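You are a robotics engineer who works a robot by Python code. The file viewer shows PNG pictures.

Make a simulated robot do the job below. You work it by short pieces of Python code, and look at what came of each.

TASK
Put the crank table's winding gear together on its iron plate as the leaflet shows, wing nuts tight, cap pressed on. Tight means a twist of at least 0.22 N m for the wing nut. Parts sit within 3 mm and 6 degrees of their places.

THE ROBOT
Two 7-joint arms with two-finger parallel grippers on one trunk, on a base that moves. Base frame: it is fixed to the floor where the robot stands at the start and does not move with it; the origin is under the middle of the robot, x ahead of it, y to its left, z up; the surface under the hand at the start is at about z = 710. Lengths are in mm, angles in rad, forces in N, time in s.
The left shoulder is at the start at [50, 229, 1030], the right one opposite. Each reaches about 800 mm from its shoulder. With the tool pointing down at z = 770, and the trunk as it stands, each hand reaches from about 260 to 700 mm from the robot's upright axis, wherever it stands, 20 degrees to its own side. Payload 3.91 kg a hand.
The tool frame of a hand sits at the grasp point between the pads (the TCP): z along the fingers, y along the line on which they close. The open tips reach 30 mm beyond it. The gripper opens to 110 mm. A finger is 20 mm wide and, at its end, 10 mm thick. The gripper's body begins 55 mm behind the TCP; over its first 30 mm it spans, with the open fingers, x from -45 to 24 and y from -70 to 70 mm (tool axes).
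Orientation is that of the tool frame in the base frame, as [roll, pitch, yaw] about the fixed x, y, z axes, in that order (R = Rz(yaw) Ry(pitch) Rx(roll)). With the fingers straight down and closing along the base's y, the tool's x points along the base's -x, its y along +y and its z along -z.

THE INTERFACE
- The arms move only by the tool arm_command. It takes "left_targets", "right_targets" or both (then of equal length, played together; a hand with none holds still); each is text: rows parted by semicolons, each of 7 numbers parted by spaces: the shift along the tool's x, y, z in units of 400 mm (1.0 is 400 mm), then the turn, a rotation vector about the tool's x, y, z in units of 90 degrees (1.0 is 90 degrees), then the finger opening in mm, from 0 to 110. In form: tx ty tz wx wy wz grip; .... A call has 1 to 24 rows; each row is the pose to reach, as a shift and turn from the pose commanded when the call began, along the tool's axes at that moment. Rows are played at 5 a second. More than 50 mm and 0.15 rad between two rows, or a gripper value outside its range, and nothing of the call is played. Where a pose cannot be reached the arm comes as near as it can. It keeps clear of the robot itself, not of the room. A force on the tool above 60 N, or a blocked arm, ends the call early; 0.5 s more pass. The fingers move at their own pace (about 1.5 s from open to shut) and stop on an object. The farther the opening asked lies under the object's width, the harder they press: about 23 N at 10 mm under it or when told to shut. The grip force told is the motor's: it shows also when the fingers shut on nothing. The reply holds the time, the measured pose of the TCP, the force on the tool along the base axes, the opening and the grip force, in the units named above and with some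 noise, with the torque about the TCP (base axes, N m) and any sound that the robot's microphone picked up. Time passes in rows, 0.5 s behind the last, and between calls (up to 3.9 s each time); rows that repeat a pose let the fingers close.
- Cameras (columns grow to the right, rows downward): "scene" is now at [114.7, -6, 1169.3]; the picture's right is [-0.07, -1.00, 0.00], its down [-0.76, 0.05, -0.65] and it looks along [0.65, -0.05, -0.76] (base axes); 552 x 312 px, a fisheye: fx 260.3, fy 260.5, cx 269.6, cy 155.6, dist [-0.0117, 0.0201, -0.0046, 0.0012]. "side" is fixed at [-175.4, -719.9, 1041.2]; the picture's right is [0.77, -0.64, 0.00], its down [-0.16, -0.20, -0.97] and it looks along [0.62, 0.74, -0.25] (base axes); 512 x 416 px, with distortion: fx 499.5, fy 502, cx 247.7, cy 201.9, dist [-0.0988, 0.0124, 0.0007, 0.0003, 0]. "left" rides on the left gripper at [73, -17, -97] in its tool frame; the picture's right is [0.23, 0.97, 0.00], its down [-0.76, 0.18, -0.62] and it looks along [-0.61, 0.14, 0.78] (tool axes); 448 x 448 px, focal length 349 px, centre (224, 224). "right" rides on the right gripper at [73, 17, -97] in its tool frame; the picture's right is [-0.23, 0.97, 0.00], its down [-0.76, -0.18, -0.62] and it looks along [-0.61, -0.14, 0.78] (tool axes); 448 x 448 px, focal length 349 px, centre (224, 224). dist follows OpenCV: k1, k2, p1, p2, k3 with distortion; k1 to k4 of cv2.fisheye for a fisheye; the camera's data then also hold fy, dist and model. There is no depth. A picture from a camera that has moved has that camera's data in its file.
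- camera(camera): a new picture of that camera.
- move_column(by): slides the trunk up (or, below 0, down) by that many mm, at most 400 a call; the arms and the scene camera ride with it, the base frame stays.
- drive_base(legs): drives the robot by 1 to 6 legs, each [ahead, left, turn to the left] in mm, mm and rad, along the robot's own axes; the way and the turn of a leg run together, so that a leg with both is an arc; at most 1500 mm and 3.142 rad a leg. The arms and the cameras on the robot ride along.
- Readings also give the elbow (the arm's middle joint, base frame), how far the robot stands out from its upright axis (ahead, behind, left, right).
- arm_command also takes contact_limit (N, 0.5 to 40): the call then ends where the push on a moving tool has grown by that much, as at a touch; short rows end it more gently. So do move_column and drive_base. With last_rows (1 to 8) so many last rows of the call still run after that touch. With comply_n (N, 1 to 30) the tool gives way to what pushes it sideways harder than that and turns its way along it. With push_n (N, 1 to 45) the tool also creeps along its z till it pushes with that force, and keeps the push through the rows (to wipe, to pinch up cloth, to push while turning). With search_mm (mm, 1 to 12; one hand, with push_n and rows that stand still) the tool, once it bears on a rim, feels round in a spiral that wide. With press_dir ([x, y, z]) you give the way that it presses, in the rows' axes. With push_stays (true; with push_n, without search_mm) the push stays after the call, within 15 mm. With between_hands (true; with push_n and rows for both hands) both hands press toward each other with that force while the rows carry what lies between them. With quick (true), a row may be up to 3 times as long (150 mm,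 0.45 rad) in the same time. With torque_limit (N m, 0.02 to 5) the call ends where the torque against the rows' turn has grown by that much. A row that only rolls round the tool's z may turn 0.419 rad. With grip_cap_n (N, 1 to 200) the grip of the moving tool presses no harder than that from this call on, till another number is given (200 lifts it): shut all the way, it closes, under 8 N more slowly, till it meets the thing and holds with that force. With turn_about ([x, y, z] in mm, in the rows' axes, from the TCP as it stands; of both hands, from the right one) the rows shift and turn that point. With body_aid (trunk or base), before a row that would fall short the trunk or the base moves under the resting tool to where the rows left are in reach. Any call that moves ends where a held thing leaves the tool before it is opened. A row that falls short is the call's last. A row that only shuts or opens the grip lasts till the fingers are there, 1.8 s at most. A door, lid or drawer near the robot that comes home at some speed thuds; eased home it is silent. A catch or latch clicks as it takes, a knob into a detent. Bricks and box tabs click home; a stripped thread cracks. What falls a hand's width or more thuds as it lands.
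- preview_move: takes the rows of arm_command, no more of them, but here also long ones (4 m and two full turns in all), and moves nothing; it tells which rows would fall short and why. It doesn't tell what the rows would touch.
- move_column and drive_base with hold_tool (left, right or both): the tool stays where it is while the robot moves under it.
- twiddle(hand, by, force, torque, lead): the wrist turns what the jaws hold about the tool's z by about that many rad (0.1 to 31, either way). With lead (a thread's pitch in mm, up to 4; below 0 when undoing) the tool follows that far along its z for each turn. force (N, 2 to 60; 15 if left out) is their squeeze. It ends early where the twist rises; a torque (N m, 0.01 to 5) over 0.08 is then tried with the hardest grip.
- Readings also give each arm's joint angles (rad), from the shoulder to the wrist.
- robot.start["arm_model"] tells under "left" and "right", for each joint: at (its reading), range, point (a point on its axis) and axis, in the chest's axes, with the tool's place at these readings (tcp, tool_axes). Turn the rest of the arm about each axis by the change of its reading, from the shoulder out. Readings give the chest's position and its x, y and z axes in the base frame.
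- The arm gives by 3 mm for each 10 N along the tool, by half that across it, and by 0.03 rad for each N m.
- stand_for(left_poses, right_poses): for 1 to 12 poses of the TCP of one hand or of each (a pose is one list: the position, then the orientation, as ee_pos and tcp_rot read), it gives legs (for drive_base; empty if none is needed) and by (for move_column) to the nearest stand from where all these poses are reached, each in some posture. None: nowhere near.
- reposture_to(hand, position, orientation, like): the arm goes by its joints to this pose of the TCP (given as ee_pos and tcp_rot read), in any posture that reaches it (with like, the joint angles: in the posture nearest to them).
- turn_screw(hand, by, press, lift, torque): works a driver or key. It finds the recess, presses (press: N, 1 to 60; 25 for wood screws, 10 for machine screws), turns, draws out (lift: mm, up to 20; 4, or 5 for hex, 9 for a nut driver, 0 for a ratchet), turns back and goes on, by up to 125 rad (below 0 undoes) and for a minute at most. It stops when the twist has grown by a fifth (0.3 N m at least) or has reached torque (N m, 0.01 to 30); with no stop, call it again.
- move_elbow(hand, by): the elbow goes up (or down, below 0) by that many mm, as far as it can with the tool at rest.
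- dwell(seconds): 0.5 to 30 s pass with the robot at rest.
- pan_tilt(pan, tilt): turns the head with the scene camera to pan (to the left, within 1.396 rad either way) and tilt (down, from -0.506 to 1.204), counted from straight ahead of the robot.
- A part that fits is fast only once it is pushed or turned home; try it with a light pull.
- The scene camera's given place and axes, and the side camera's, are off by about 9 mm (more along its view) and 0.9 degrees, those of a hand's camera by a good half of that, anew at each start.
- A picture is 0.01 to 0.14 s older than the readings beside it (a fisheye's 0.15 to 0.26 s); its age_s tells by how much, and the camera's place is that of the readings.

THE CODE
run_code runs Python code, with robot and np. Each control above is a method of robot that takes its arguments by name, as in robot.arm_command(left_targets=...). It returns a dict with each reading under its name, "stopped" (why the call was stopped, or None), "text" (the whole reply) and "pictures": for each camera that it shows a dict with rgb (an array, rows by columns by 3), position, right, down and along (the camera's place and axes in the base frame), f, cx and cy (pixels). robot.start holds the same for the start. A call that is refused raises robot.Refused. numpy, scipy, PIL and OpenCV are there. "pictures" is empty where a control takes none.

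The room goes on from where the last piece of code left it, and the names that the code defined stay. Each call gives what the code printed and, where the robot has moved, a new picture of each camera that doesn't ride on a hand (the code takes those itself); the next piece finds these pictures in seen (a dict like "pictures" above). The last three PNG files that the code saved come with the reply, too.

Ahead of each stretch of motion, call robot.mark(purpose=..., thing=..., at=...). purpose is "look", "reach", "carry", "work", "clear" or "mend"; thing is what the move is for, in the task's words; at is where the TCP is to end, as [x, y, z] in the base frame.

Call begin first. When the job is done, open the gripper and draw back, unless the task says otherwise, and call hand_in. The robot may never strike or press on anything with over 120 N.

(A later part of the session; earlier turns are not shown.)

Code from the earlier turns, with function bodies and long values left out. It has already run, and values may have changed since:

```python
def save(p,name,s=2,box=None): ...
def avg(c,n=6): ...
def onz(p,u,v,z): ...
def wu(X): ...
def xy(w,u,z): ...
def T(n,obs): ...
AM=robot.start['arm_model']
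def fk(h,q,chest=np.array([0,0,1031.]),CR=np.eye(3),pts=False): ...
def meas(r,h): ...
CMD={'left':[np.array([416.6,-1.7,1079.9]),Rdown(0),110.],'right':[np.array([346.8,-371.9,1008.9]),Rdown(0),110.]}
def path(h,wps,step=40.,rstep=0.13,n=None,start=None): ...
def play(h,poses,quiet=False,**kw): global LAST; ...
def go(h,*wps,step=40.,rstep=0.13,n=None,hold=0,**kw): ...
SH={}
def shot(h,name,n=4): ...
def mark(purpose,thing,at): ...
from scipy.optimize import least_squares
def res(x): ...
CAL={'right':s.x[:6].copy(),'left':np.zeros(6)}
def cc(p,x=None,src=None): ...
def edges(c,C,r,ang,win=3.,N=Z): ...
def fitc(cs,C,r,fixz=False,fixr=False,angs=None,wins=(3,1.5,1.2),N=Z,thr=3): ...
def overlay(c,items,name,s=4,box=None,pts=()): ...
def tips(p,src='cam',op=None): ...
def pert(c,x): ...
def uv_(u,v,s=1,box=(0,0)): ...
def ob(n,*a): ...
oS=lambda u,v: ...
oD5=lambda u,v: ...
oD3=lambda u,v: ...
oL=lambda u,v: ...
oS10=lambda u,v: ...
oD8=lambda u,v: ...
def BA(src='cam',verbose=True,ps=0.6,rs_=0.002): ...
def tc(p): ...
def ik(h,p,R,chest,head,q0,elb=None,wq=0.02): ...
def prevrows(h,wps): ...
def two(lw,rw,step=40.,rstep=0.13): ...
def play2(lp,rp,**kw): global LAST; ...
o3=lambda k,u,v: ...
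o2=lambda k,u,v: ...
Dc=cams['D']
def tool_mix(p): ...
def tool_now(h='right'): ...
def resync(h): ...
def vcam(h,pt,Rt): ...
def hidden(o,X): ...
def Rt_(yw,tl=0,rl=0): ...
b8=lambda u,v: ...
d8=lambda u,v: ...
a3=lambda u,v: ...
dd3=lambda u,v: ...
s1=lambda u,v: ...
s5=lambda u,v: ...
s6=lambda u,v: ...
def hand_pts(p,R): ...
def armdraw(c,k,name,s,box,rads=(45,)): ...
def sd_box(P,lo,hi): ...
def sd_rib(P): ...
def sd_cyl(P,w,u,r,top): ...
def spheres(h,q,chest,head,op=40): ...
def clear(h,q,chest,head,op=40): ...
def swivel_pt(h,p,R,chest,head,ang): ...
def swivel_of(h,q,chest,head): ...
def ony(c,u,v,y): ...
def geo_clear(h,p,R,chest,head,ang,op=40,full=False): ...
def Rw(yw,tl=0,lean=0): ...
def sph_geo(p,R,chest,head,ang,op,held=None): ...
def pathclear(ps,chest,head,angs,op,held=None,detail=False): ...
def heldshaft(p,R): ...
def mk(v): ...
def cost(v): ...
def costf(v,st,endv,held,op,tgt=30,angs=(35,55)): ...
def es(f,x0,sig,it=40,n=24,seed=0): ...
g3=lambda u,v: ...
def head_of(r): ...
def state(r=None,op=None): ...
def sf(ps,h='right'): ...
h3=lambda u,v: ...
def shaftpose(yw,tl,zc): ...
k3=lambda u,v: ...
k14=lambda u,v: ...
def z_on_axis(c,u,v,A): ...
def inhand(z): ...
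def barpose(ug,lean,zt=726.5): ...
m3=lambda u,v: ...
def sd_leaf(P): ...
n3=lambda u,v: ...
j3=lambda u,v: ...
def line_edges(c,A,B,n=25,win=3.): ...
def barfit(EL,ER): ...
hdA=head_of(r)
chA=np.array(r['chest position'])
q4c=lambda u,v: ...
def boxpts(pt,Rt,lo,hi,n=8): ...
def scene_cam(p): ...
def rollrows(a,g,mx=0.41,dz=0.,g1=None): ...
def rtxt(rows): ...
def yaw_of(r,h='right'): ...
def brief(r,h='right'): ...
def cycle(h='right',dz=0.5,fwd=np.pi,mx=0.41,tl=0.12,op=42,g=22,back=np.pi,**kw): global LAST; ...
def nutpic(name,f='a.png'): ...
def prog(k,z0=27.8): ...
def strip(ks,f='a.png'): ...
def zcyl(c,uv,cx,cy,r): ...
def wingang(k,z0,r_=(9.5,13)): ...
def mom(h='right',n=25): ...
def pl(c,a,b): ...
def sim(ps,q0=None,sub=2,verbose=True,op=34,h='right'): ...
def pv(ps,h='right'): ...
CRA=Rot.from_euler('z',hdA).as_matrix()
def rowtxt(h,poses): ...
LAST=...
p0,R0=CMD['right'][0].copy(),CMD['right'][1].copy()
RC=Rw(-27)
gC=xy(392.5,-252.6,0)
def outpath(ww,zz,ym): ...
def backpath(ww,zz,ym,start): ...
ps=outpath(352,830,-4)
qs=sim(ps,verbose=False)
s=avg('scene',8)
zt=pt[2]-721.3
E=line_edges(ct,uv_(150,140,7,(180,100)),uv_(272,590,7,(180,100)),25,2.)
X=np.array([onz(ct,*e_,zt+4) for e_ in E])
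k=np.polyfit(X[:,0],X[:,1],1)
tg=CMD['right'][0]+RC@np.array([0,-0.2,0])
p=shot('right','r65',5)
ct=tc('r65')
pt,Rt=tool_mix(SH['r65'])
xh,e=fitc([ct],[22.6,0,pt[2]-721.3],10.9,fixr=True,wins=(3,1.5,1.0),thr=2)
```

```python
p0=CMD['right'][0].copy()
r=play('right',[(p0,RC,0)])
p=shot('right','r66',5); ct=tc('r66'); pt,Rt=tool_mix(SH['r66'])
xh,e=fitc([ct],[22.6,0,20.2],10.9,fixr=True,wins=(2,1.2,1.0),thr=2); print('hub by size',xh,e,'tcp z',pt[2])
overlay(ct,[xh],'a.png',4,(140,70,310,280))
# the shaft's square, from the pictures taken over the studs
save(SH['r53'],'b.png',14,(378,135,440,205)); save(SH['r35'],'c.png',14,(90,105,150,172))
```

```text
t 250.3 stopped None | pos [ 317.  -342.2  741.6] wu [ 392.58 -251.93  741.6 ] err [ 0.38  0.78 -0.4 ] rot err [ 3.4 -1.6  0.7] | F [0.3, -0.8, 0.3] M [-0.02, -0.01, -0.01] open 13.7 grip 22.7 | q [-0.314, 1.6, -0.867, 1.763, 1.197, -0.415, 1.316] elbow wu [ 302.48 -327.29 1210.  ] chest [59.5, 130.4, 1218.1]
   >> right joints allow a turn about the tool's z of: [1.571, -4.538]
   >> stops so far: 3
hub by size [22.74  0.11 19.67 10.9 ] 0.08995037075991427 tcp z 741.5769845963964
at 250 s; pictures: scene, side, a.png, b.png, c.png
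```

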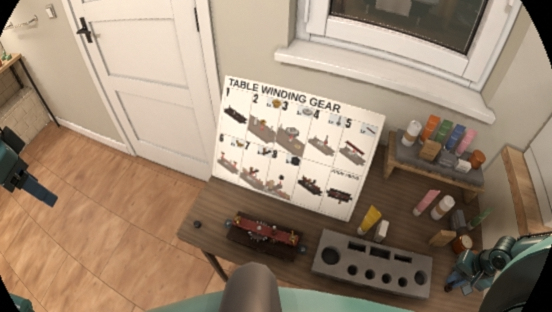

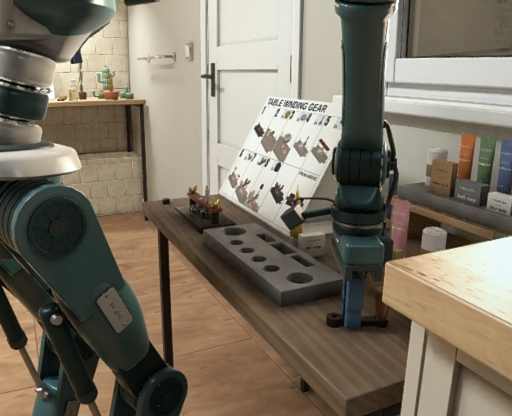

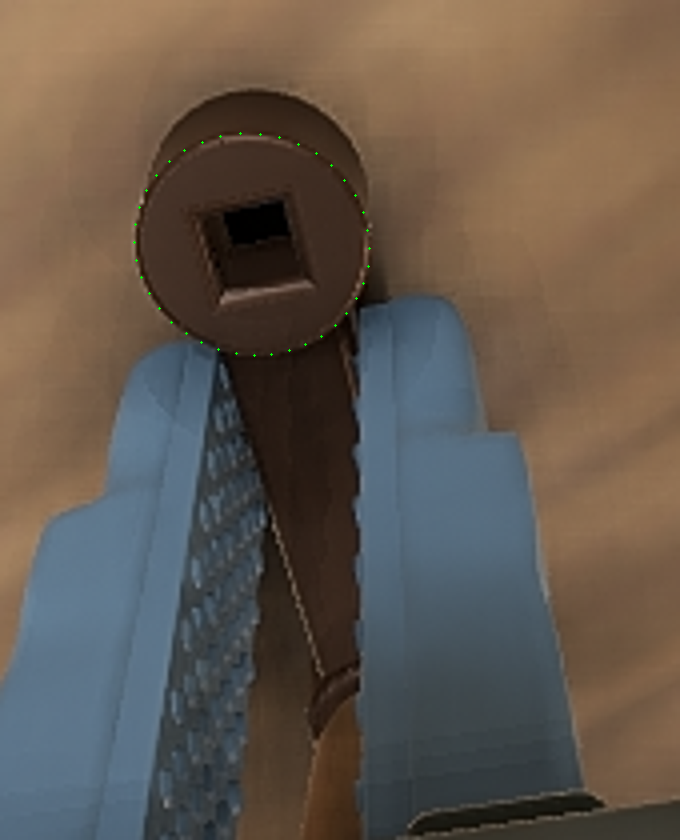

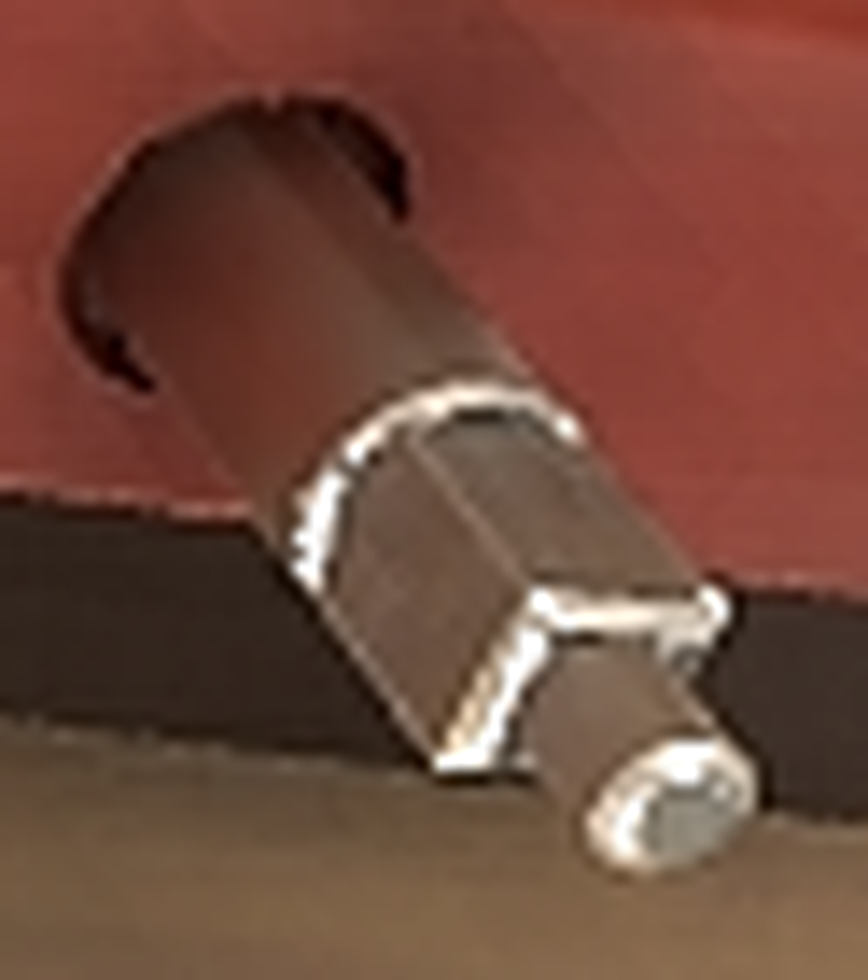

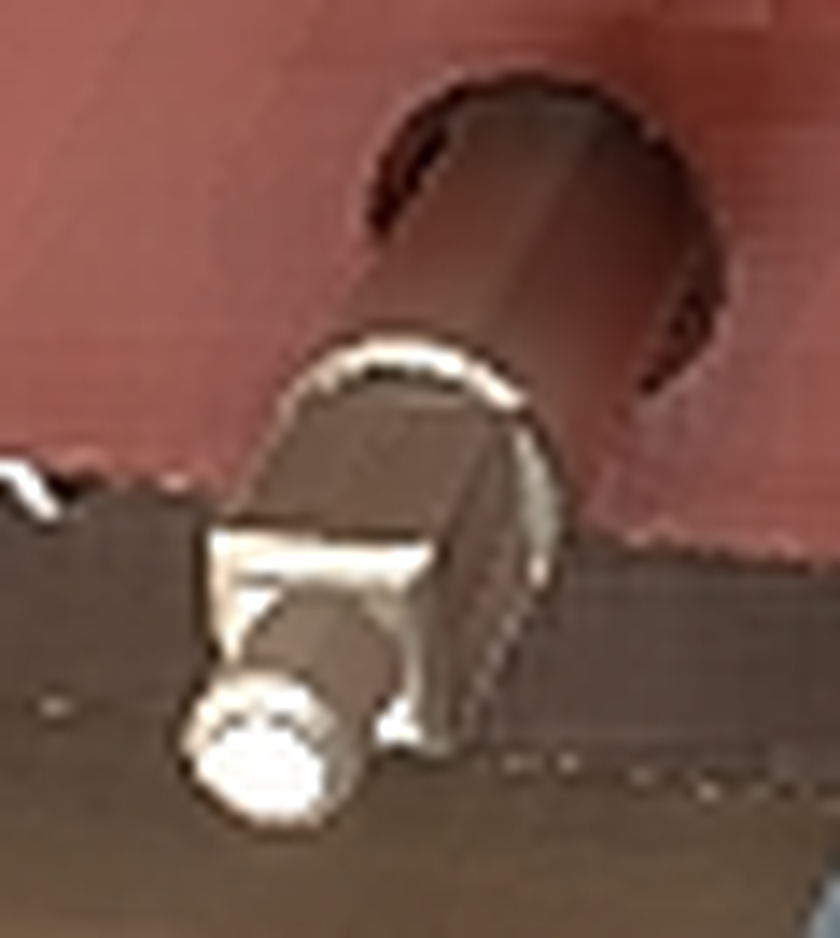

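```python
cA,cB=cc('r53'),cc('r35'); bA,bB=(378,135),(90,105)
def TT(n,a,b): return T(n,[(cA,*uv_(*a,14,bA)),(cB,*uv_(*b,14,bB))])
PIN=TT('pin top',(682,822),(260,772))
c1_=TT('far-left corner',(535,590),(207,530))
c2__=TT('far-right corner',(722,592),(437,545))
z_=(c1_[2]+c2__[2])/2
for cam,b_,pp_ in ((cA,bA,[(535,590),(722,592),(432,765)]),(cB,bB,[(207,530),(437,545),(455,748)])):
    P_=[wu(onz(cam,*uv_(*q_,14,b_),z_)) for q_ in pp_]; print(np.round(P_,2))
    d=P_[0]-P_[1]; print(' far edge',np.degrees(np.arctan2(d[1],d[0]))-90,np.linalg.norm(d))
    d=(P_[0] if cam is cA else P_[1])-P_[2]; print(' side edge',np.degrees(np.arctan2(d[1],d[0])),np.linalg.norm(d))
```

```text
pin top [437.66 159.72 797.38] wu [383.73 264.21 797.38] [0.2, 0.2]
far-left corner [442.1  162.07 789.63] wu [387.44 267.6  789.63] [0.3, 0.3]
far-right corner [440.48 155.39 788.71] wu [387.55 260.73 788.71] [0.1, 0.1]
[[386.87 267.18 789.17]
 [387.63 261.02 789.17]
 [379.85 267.37 789.17]]
 far edge 7.079726035552056 6.209279207397797
 side edge -1.5309024318081084 7.0151216267256835
[[387.53 267.71 789.17]
 [387.94 260.59 789.17]
 [380.82 260.44 789.17]]
 far edge 3.2866365646143123 7.135492864998418
 side edge 1.1445054003964115 7.114596439251127
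at 250 s; pictures: none, as the robot has not moved
```

```python
R182=Rw(182); hole=np.array([22.7,0.1,0]); tS=xy(383.7,264.2,0)-R182@hole; print(wu(tS))
wps=[(p0+[0,0,45],RC,0),(xy(350,-90,826),Rw(-2),0),(xy(356,170,856),Rw(135),0),(tS+[0,0,853],Rw(178),0),(tS+[0,0,835],R182,0)]
ps=pathq('right',wps,step=34,rstep=0.22,n=24); qs=sim(ps,verbose=False)
print(len(ps),np.round(qs[-1],2),np.abs(np.diff(qs,axis=0))[:,:6].max().round(2),np.round(np.min(qs,0)[0],2),min(clear('right',q,chA,hdA,14)[0] for q in qs)); print([tuple(int(v) for v in wu(p_[0])) for p_ in ps])
t_=pv(ps); print(t_); assert 'every row' in t_ and qs[-1][0]>0.5 and len(ps)==24
mark('carry','crank',tS+[0,0,809])
r=play('right',ps,quick=True); state()
p=shot('right','r67',6); ct=tc('r67')
xh,e=fitc([ct],[22.6,0,19.8],10.9,fixr=True,wins=(2,1.2,1.0),thr=2); print('hub by size',xh,e)
save(p,'a.png',2); overlay(cc('r67'),[np.r_[xy(383.7,264.2,796.5),2.35]],'b.png',11,(165,80,245,170))
s=avg('side',6); save(s,'c.png',8,(160,140,260,230))
```

```text
[361.01 263.51  -0.  ]
24 [ 0.87  0.34 -1.42  1.77  0.91 -1.6  -1.39] 0.18 -0.32 (41, 'buds', 8)
[(392, -252, 757), (392, -252, 784), (390, -244, 797), (383, -219, 806), (374, -182, 813), (363, -142, 819), (354, -105, 823), (347, -78, 827), (342, -54, 831), (340, -31, 835), (339, -8, 839), (339, 13, 842), (341, 34, 845), (343, 56, 848), (346, 77, 851), (349, 99, 853), (352, 121, 854), (354, 144, 855), (355, 168, 855), (357, 197, 855), (359, 231, 855), (360, 257, 854), (361, 263, 850), (361, 263, 835)]
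every row is in reach
t 255.5 stopped None | pos [414.9 164.9 834.2] wu [360.4  263.53 834.2 ] err [-0.59  0.18 -0.8 ] rot err [-3.  -1.4  0.2] | F [-0.3, 0.1, -1.3] M [-0.03, -0.02, 0.01] open 13.7 grip 22.8 | q [0.857, 0.34, -1.401, 1.773, 0.897, -1.611, -1.395] elbow wu [ 407.4   -32.84 1026.4 ] chest [59.6, 130.4, 1218.1]
   >> right joints allow a turn about the tool's z of: [3.665, -1.745]
   >> stops so far: 3
   axis [  25.05  141.17 1218.1 ] phi 24.2 swivel -28 clear [(139, 'rib', 20), (141, 'leaf', 20), (144, 'yellow', 52)]
hub by size [22.7   0.16 19.72 10.9 ] 0.09942480705319401
at 256 s; pictures: scene, side, a.png, b.png, c.png
```

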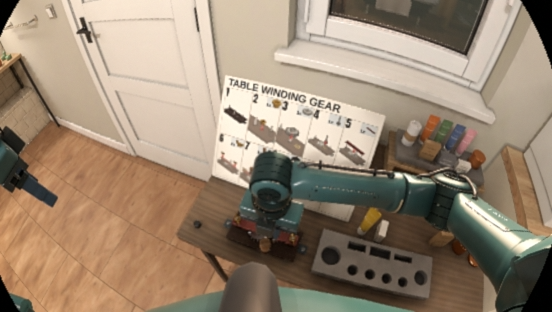

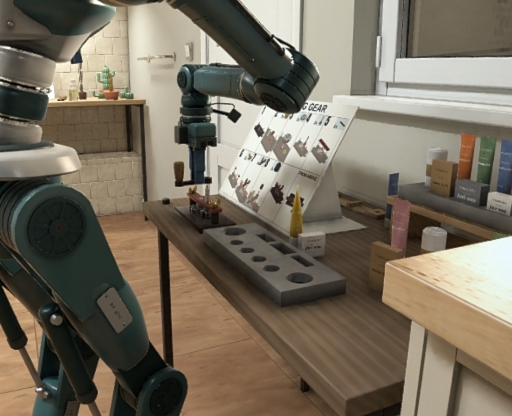

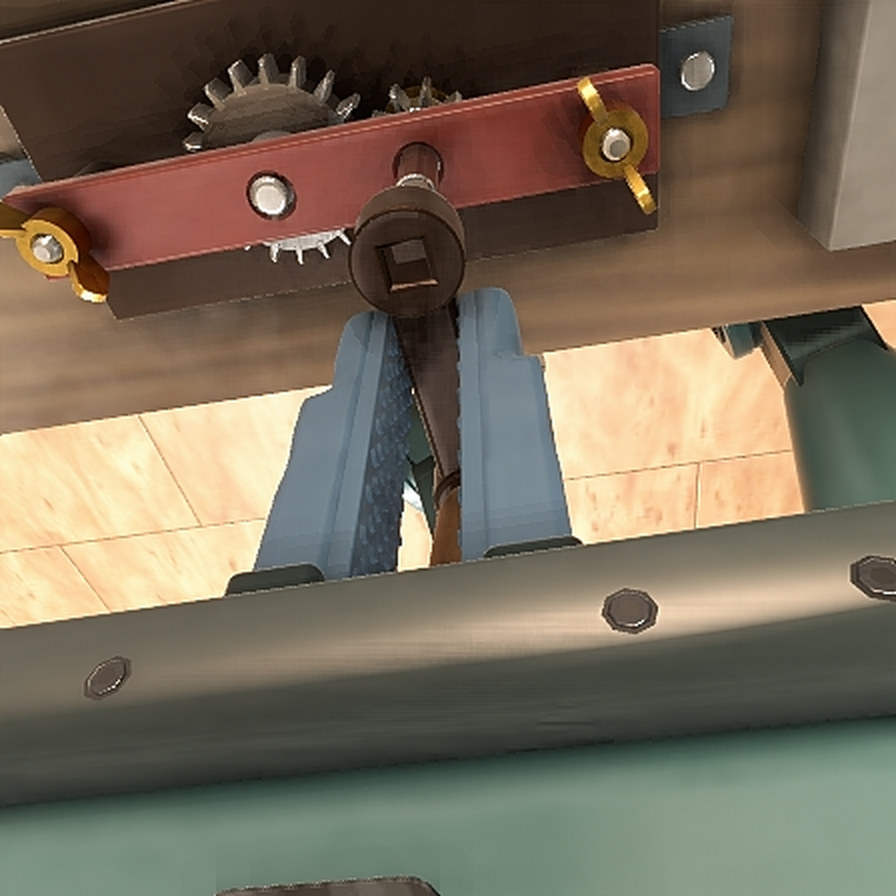

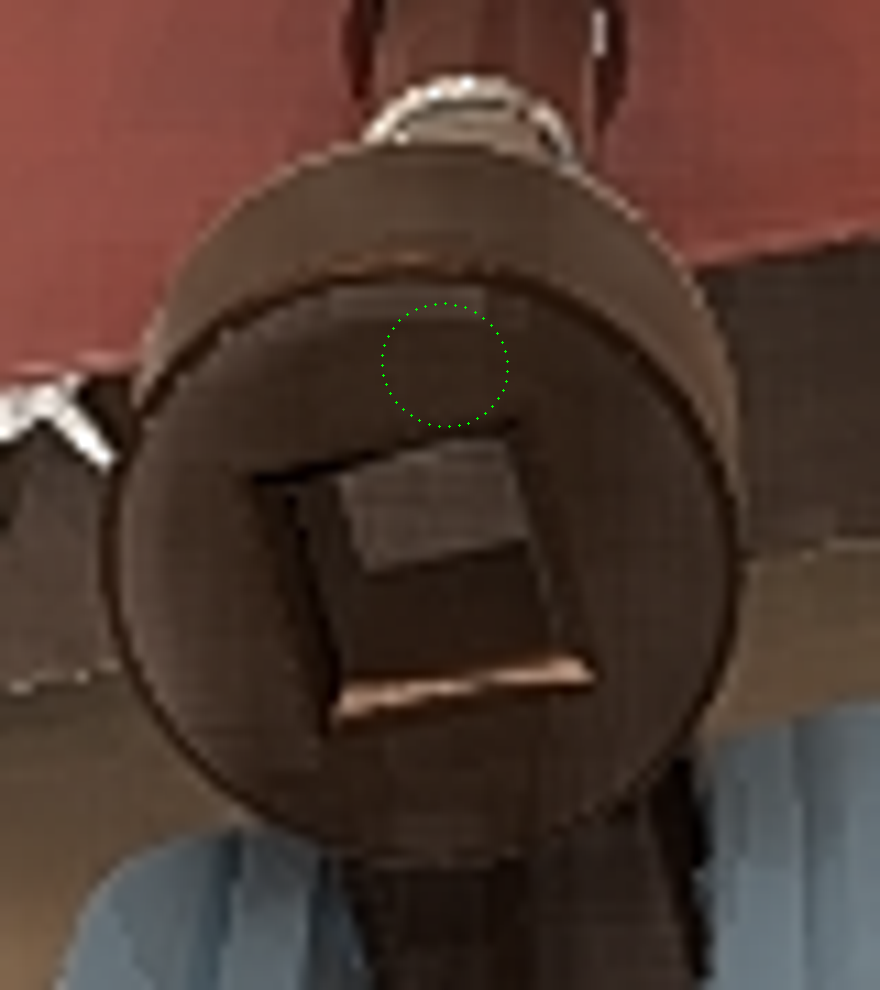

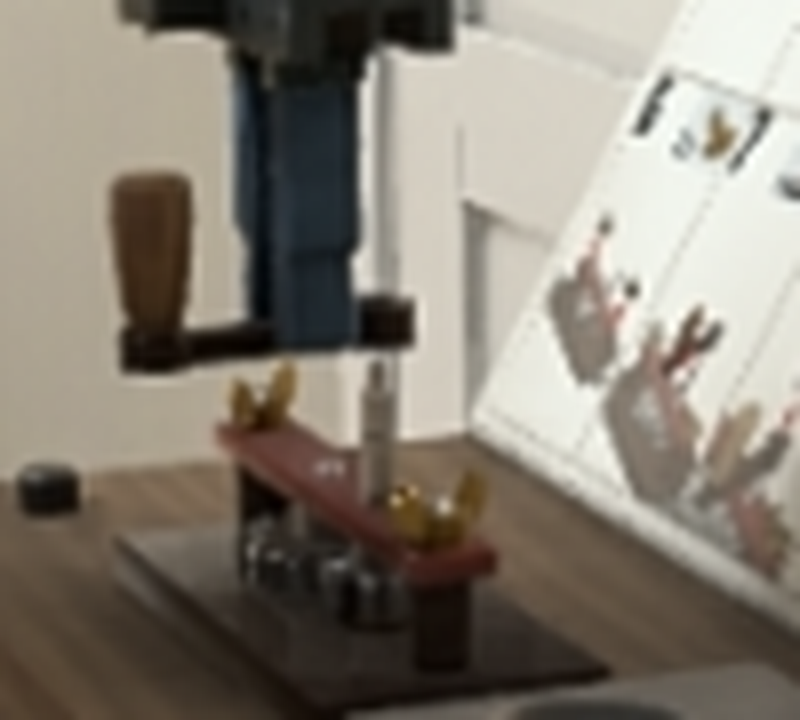

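```python
c=cc('r67')
overlay(c,[np.r_[xy(383.7,264.2,777.7),5.0],np.r_[xy(383.7,264.2,756),5.0]],'a.png',20,(188,65,230,100))
overlay(cc('r35'),[np.r_[xy(383.7,264.2,777.7),5.0]],'b.png',14,(90,105,150,172))
pt,Rt=tool_mix(SH['r67']); print('hole at',wu(pt+Rt@np.array([22.7,0.15,31])))
```

```text
hole at [383.25 264.21 803.04]
at 256 s; pictures: a.png, b.png
```

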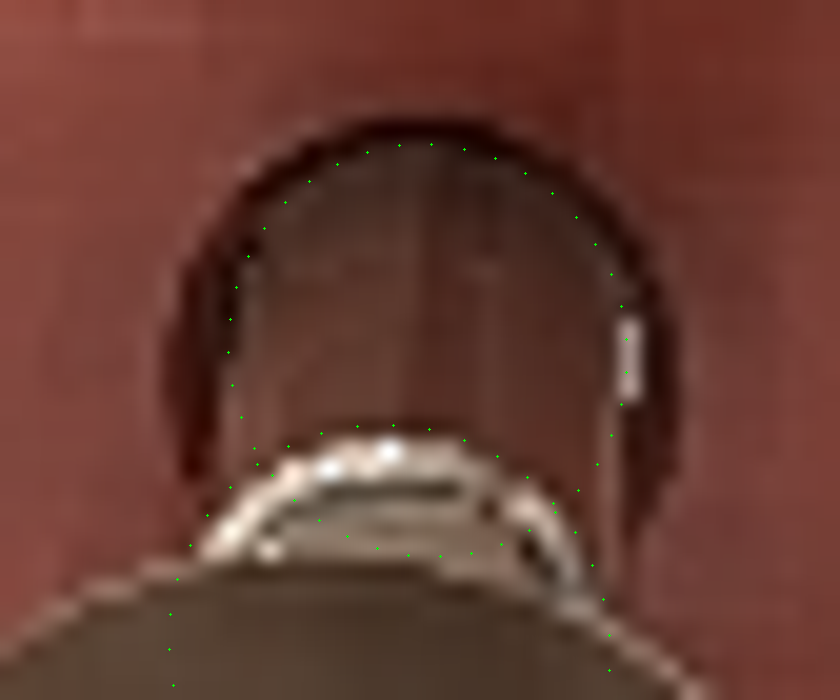

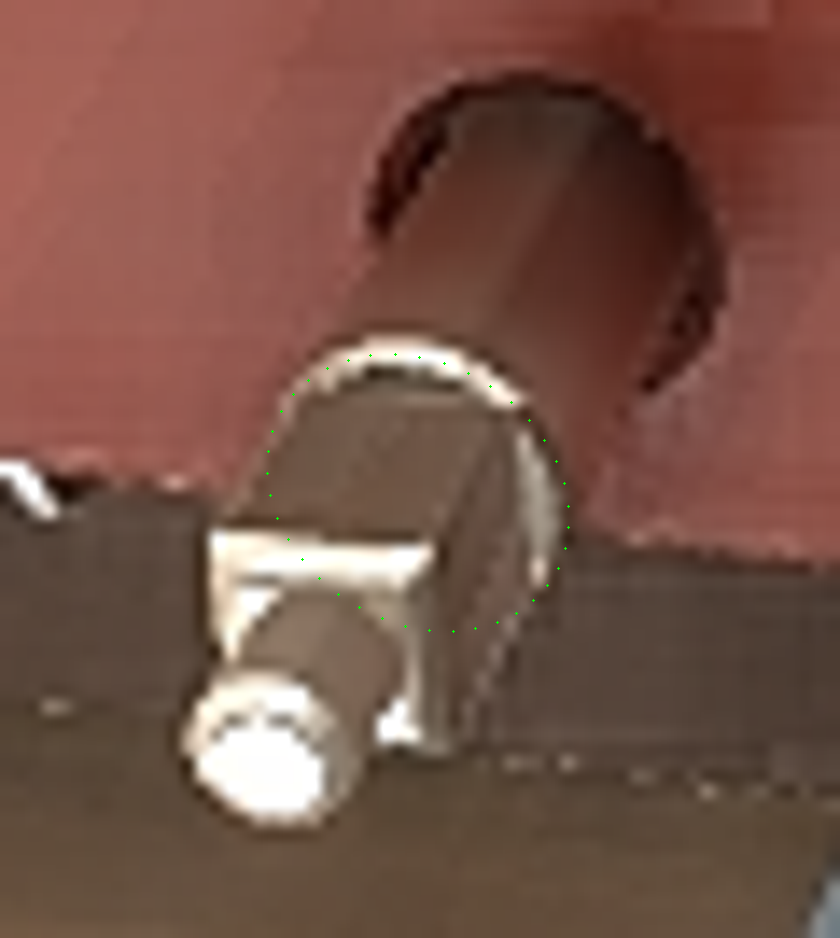

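```python
p1=CMD['right'][0].copy()
ps=[(np.r_[p1[:2],z_],R182,0) for z_ in (831,827,823.5,820.5,818,815.5,813,811,809.5,808,806.5,805,803.5)]
r=play('right',ps,contact_limit=4)
p=shot('right','r68',6); ct=tc('r68')
xh,e=fitc([ct],[22.6,0,19.8],10.9,fixr=True,wins=(2,1.2,1.0),thr=2); print('hub by size',xh,e)
save(p,'b.png',9,(160,70,255,175))
s=avg('side',6); save(s,'c.png',8,(160,140,260,230))
```

```text
t 258.4 stopped stopped in row 12 (right hand): the force on the tool changed by as much as was asked; the commanded pose now lies on the row's line, as far along as the tool got | pos [414.8 165.  810.4] wu [360.27 263.6  810.4 ] err [-0.69  0.28  6.9 ] rot err [-2.4 -3.6 -3.8] | F [0.7, -1.2, 0.5] M [-0.04, -0.05, -0.03] open 13.7 grip 22.6 | q [0.827, 0.332, -1.426, 1.717, 0.86, -1.557, -1.412] elbow wu [ 402.61  -31.5  1018.7 ] chest [59.4, 130.3, 1218.1]
   >> right joints allow a turn about the tool's z of: [3.665, -1.745]
   >> stops so far: 3
   >> stopped in row 12 (right hand): the force on the tool changed by as much as was asked; the commanded pose now lies on the row's line, as far along as the tool got
hub by size [22.66  0.12 19.95 10.9 ] 0.09322371496033205
at 258 s; pictures: scene, side, b.png, c.png
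```

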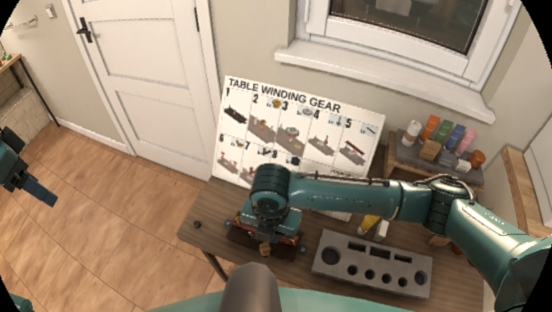

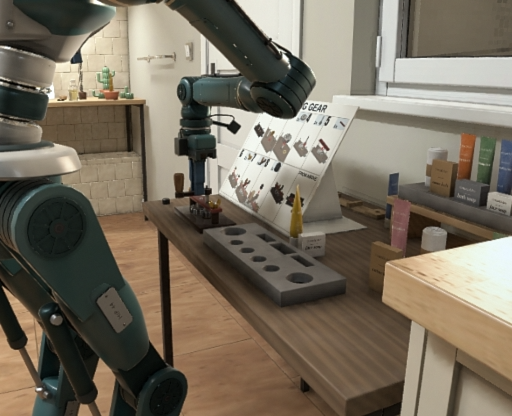

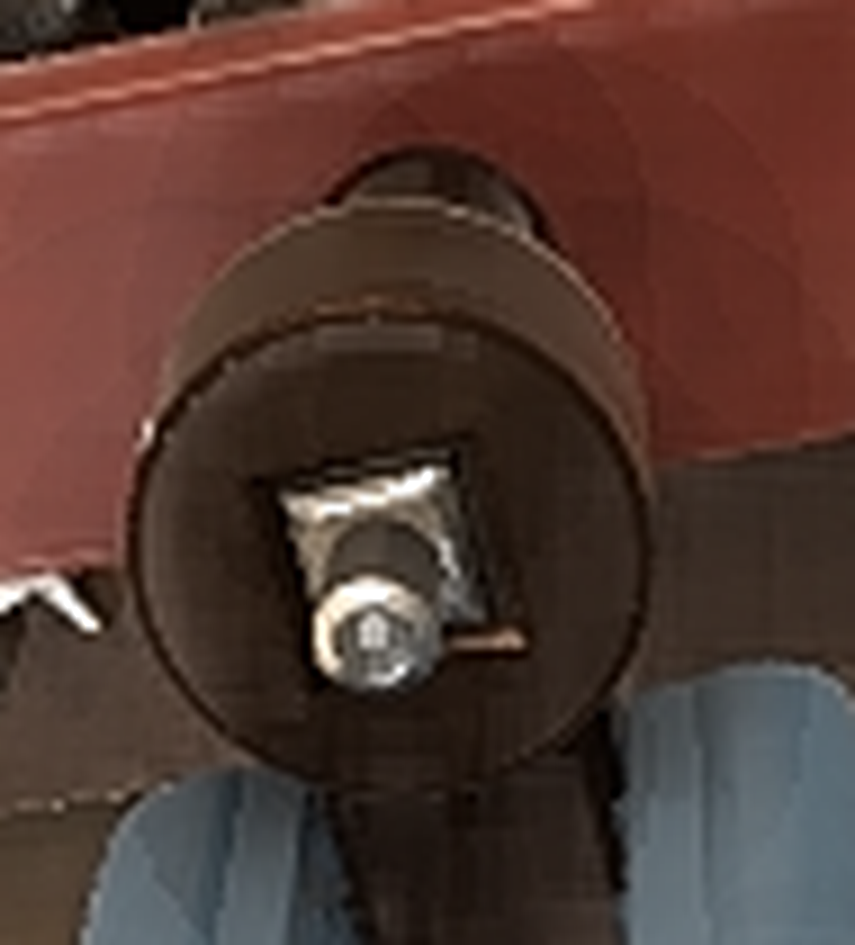

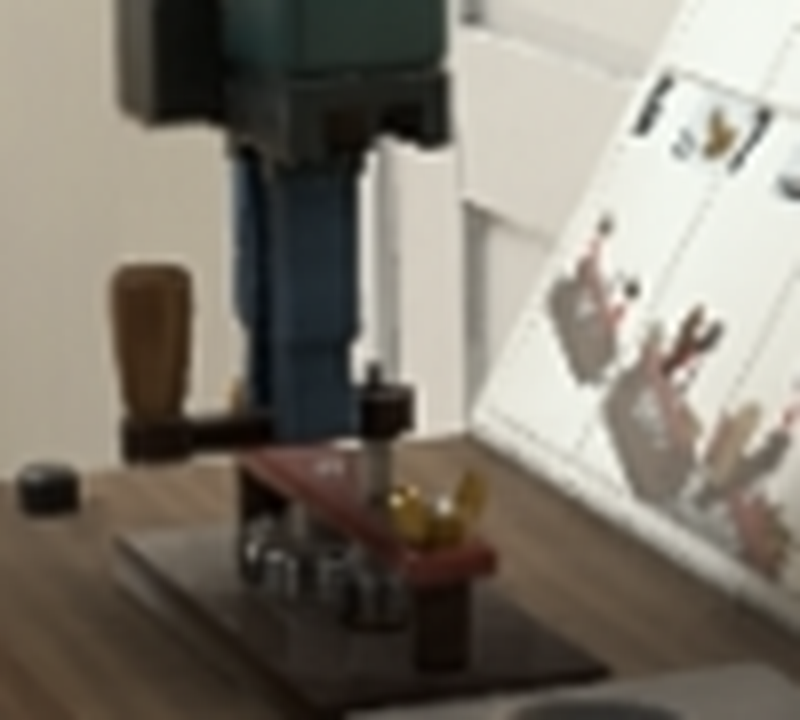

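```python
print(CAL)
c=cc('r53'); save(SH['r53'],'a.png',14,(18,100,78,160))
u0=onz(c,*uv_(87,272,2),720); print(wu(u0))
x,e=fitc([c],u0,7.2,fixz=True,wins=(3,1.5,1.0)); print(wu(x[:3]),x[3],e)
print(meas(LAST,'left'),CMD['left'],LAST['left_joint angles'])
print([ (k,SH[k]['hand']) for k in SH if SH[k]['hand']=='left'])
```

```text
{'right': array([ 1.32,  3.79, -5.5 ,  0.01, -0.  , -0.01]), 'left': array([ 6.33,  4.09,  3.25, -0.01, -0.  , -0.01])}
[347.57 469.83 720.  ]
[346.42 471.35 720.  ] 7.695877047806312 0.0875825473073053
(array([ 304.5,  541.1, 1092.2]), array([[-0.95,  0.27,  0.13],
       [ 0.26,  0.96, -0.04],
       [-0.14, -0.  , -0.99]])) [array([ 304.2 ,  540.89, 1091.39]), array([[-0.95,  0.27,  0.13],
       [ 0.26,  0.96, -0.04],
       [-0.14, -0.  , -0.99]]), 70.0] [1.819, 1.665, -1.564, 2.306, -1.447, 1.635, -2.929]
[('l0', 'left'), ('l1', 'left'), ('l2', 'left')]
at 258 s; pictures: a.png
```

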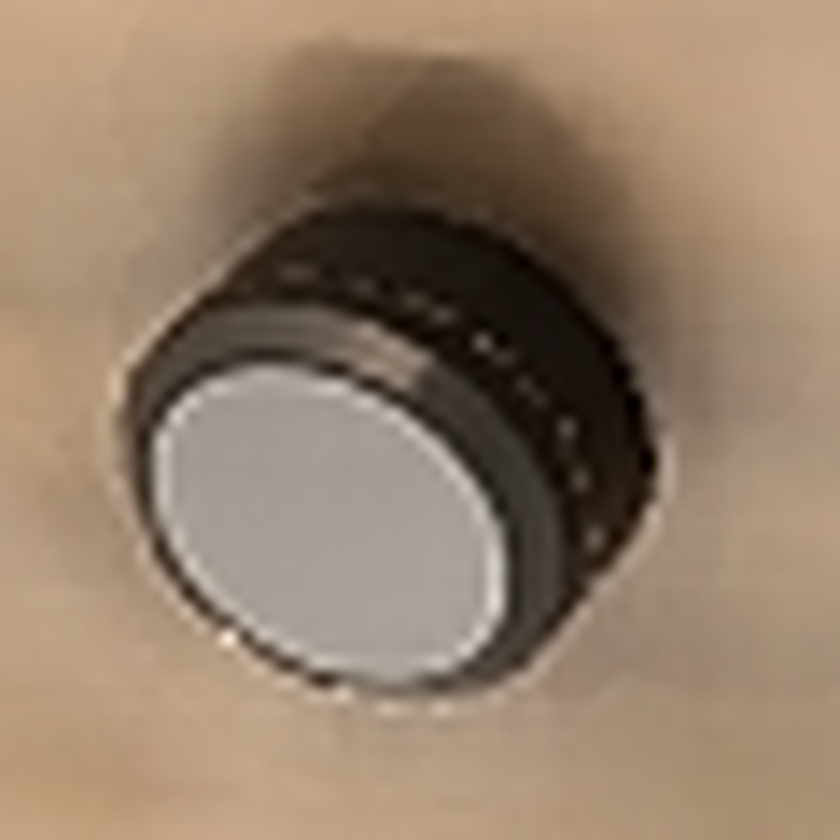

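```python
for z_ in (720,721,722,723):
    x,e=fitc([c],onz(c,*uv_(330,522,14,(18,100)),z_),6.6,fixz=True,wins=(1.2,1.0,0.8)); print(z_,wu(x[:3]),round(x[3],2),round(e,3))
E=[uv_(*q_,14,(18,100)) for q_ in [(290,222),(360,200),(440,208),(520,250),(590,318),(640,400),(660,470)]]
X=np.array([wu(onz(c,*e_,710))[:2] for e_ in E]); s_=least_squares(lambda y:np.r_[np.linalg.norm(X-y[:2],axis=1)-y[2],(y[2]-9)*3],[347,470,9]); print('bottom',s_.x)
resync('left'); svL=list(CMD['left'])
for yw in (0,20,40):
    CMD['left']=list(svL)
    lp=path('left',[(xy(310,490,880),Rw(yw*0.8),45),(xy(347.5,470,785),Rw(yw),36)],step=40); ql=sim(lp,h='left',verbose=False)
    print(yw,len(lp),np.round(ql[-1],2),np.round(np.min(ql,0)[6],2),pv(lp,'left')[:200])
    CMD['left']=[xy(347.5,470,785),Rw(yw),36]
    l2_=path('left',[(xy(347.5,470,742),Rw(yw),36),(xy(355,440,830),Rw(yw),36),(xy(383.7,264.2,860),Rw(yw),36),(xy(383.7,264.2,820),Rw(yw),36)]); q2_=sim(l2_,ql[-1],h='left',verbose=False)
    pp=fk('left',q2_[-1],np.array(chA,float),CRA,True)[2]; print('    shaft',np.round(q2_[-1],2),np.round(np.min(q2_,0),2),np.round(np.max(q2_,0),2),wu(pp[3]))
CMD['left']=list(svL); print(np.round(AM['left']['range'],2).tolist())
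```

```text
720 [345.89 471.54 720.  ] 8.03 0.092
721 [345.38 471.44 721.  ] 9.04 0.071
722 [347.51 470.35 722.  ] 7.62 0.08
723 [348.04 469.84 723.  ] 7.59 0.084
bottom [348.92 469.56   9.09]
0 12 [ 1.21  0.62 -1.88  1.59 -1.91  1.08 -2.47] -2.89 every row is in reach
    shaft [ 1.22  0.13 -1.83  1.52 -1.93  1.26 -2.07] [ 1.13  0.13 -1.89  1.47 -1.94  1.   -2.5 ] [ 1.3   0.61 -1.79  1.71 -1.87  1.33 -2.04] [ 232.01  504.97 1106.97]
20 12 [ 1.2   0.63 -1.86  1.59 -1.92  1.09 -2.12] -2.87 every row is in reach
    shaft [ 1.21  0.13 -1.82  1.52 -1.93  1.27 -1.72] [ 1.13  0.13 -1.88  1.47 -1.94  1.01 -2.15] [ 1.29  0.61 -1.78  1.71 -1.88  1.34 -1.7 ] [ 230.84  505.17 1104.6 ]
40 12 [ 1.19  0.63 -1.85  1.59 -1.92  1.1  -1.77] -2.86 every row is in reach
    shaft [ 1.2   0.13 -1.81  1.52 -1.94  1.28 -1.38] [ 1.12  0.13 -1.86  1.47 -1.95  1.02 -1.8 ] [ 1.28  0.61 -1.77  1.71 -1.89  1.35 -1.35] [ 229.63  505.34 1102.17]
[[-1.15, 2.97], [-0.4, 2.57], [-2.57, 2.57], [0.03, 2.51], [-2.86, 2.86], [-2.01, 2.01], [-3.0, 3.0]]
at 258 s; pictures: scene, side
```

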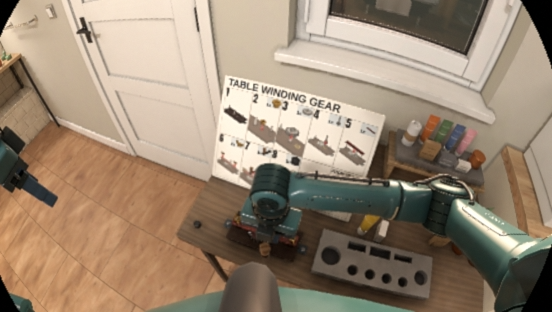

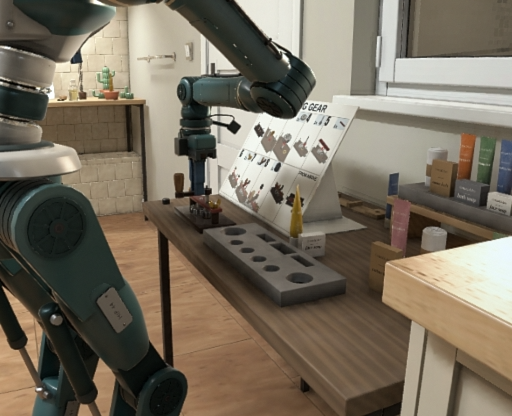

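```python
resync('right'); CMD['right'][2]=0; p0,R0=CMD['right'][0].copy(),CMD['right'][1].copy()
RL=Rw(25)
lp=path('left',[(xy(312,490,880),Rw(20),45),(xy(348,470,783),RL,36)],step=40,n=13)
rp=path('right',[(p0+[0,0,34],R0,32),(xy(356,215,880),Rw(176),32),(xy(330,60,935),Rw(155),32)],step=30,n=13,start=[p0,R0,30])
print(len(lp),len(rp),[tuple(int(v) for v in wu(p_[0])) for p_ in rp])
qs=sim(rp,verbose=False); print(np.round(qs[-1],2),min(clear('right',q,chA,hdA,32)[0] for q in qs))
lp=[(CMD['left'][0],CMD['left'][1],70)]+lp; rp=[(p0,R0,30)]+rp
t_=robot.preview_move(left_targets=rowtxt('left',lp),right_targets=rowtxt('right',rp))['text']; print(t_[:300]); assert 'every row' in t_ and len(lp)==len(rp)
mark('reach','cap',xy(348,470,743))
r=play2(lp,rp)
p=shot('left','l3',6); save(p,'a.png',2)
s=avg('side',6); save(s,'c.png',8,(140,140,260,230))
```

```text
13 13 [(360, 263, 820), (360, 263, 839), (359, 257, 856), (358, 235, 869), (355, 213, 880), (353, 193, 890), (350, 173, 900), (347, 153, 909), (343, 132, 917), (340, 110, 924), (335, 88, 929), (331, 69, 933), (330, 59, 935)]
[ 0.3   0.82 -0.68  2.5   0.94 -2.   -1.1 ] (132, 'rib', 20)
right hand would fall short: row 14 (row 14: joint 4 at its end (1 is at the shoulder); short by 10.0 mm and 0.017 rad; the last pose is in reach with the trunk moved by 50.0 mm; with body_aid the robot looks for a place from which the rows are in reach)
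Traceback (most recent call last):
  File "code140", line 8, in <module>
    t_=robot.preview_move(left_targets=rowtxt('left',lp),right_targets=rowtxt('right',rp))['text']; print(t_[:300]); assert 'every row' in t_ and len(lp)==len(rp)
                                                                                                                            ^^^^^^^^^^^^^^^^^^^^^^^^^^^^^^^^^^^^^^
AssertionError
at 258 s; pictures: scene, side
```

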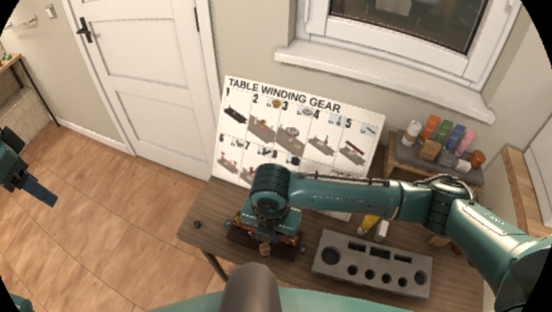

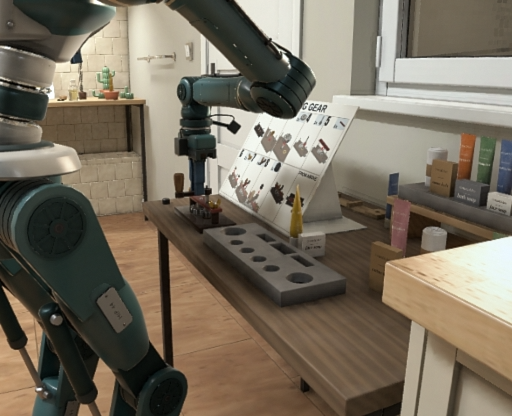

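```python
lp=path('left',[(xy(312,490,880),Rw(20),45),(xy(348,470,783),RL,36)],step=40,n=13)
rp=path('right',[(p0+[0,0,36],R0,32),(xy(363,215,880),Rw(179),32),(xy(372,55,912),Rw(168),32)],step=30,n=13,start=[p0,R0,30])
print(len(lp),len(rp),[tuple(int(v) for v in wu(p_[0])) for p_ in rp])
qs=sim(rp,verbose=False); print(np.round(qs[-1],2),min(clear('right',q,chA,hdA,32)[0] for q in qs))
lp=[(CMD['left'][0],CMD['left'][1],70)]+lp; rp=[(p0,R0,30)]+rp
t_=robot.preview_move(left_targets=rowtxt('left',lp),right_targets=rowtxt('right',rp))['text']; print(t_[:300]); assert 'every row' in t_ and len(lp)==len(rp)
mark('reach','cap',xy(348,470,743))
r=play2(lp,rp)
p=shot('left','l3',6); save(p,'a.png',2)
s=avg('side',6); save(s,'c.png',8,(140,140,260,230))
```

```text
13 13 [(360, 263, 820), (360, 263, 839), (360, 258, 856), (361, 237, 870), (363, 214, 880), (364, 194, 887), (365, 174, 893), (366, 152, 899), (367, 131, 904), (368, 108, 908), (370, 85, 910), (371, 64, 911), (372, 54, 912)]
[ 0.76  1.09 -1.2   2.39  1.07 -1.58 -1.28] (99, 'yellow', 28)
every row is in reach
t 261.9 stopped None | pos [453.  366.4 782. ] wu [346.83 468.15 782.  ] err [-1.59 -1.5  -1.  ] rot err [ 2.1 -2.7  1.3] | F [0.8, 0.4, -0.9] M [0.02, -0.03, -0.01] open 35.3 grip 0.0 | q [1.199, 0.621, -1.866, 1.593, -1.929, 1.086, -2.019] elbow wu [ 132.22  621.81 1119.6 ] chest [61.1, 130.1, 1219.4]
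t 261.9 stopped None | pos [374.8 -38.9 911.7] wu [372.6   56.18 911.7 ] err [ 0.88  0.99 -0.3 ] rot err [ 6.3  0.2 10.5] | F [0.1, -0.4, 0.9] M [-0.03, -0.03, -0.02] open 31.5 grip 0.1 | q [0.756, 1.1, -1.196, 2.393, 1.068, -1.566, -1.297] elbow wu [ 380.92 -245.96 1108.3 ] chest [61.1, 130.1, 1219.4]
   >> left joints allow a turn about the tool's z of: [1.047, -5.585]
   >> right joints allow a turn about the tool's z of: [4.538, -1.745]
   >> stops so far: 3
at 262 s; pictures: scene, side, a.png, c.png
```

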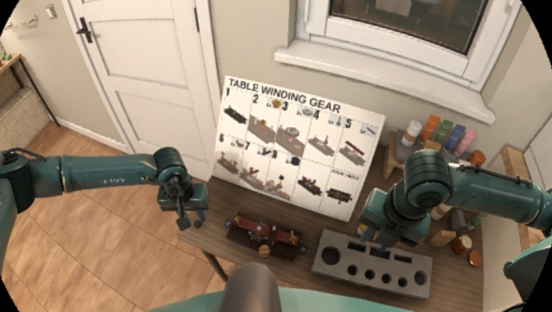

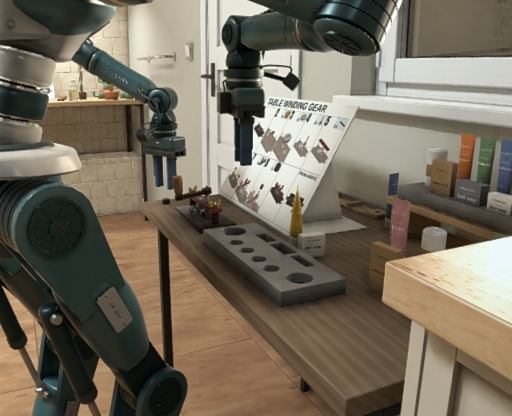

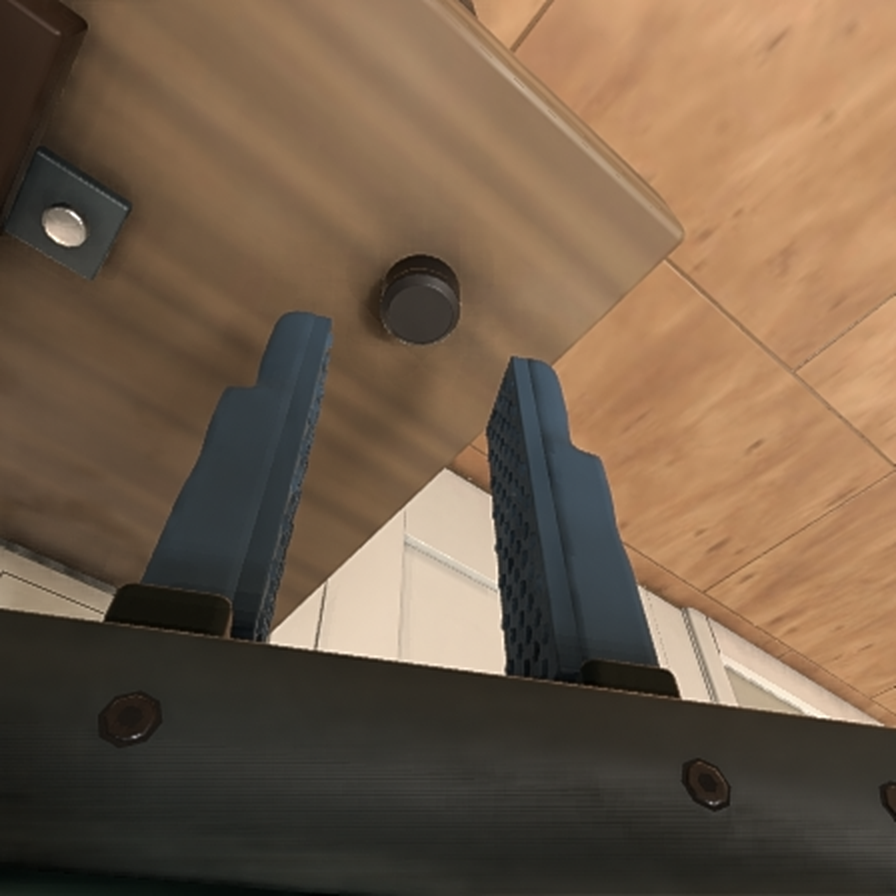

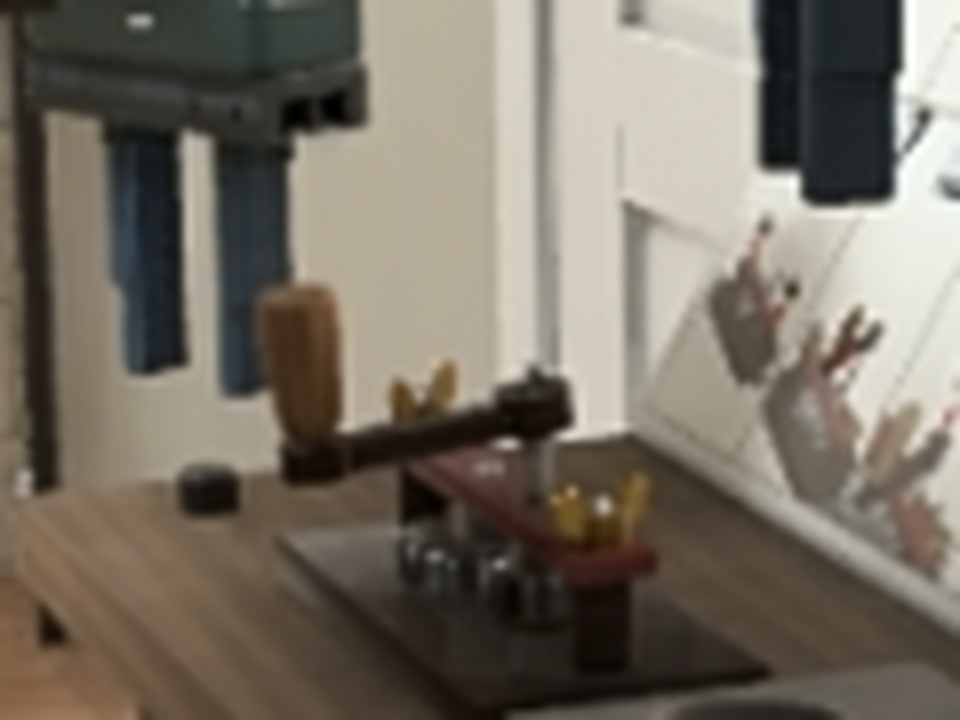

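```python
p=shot('right','r69',8); save(p,'a.png',2)
sd=dict(Dc); sd['rgb']=avg('side',16)['rgb']; SD69=sd; save(sd,'b.png',16,(168,168,228,218))
s=avg('scene',12); S69=s; save(s,'c.png',12,(225,205,305,270))
```

```text
at 262 s; pictures: a.png, b.png, c.png
```

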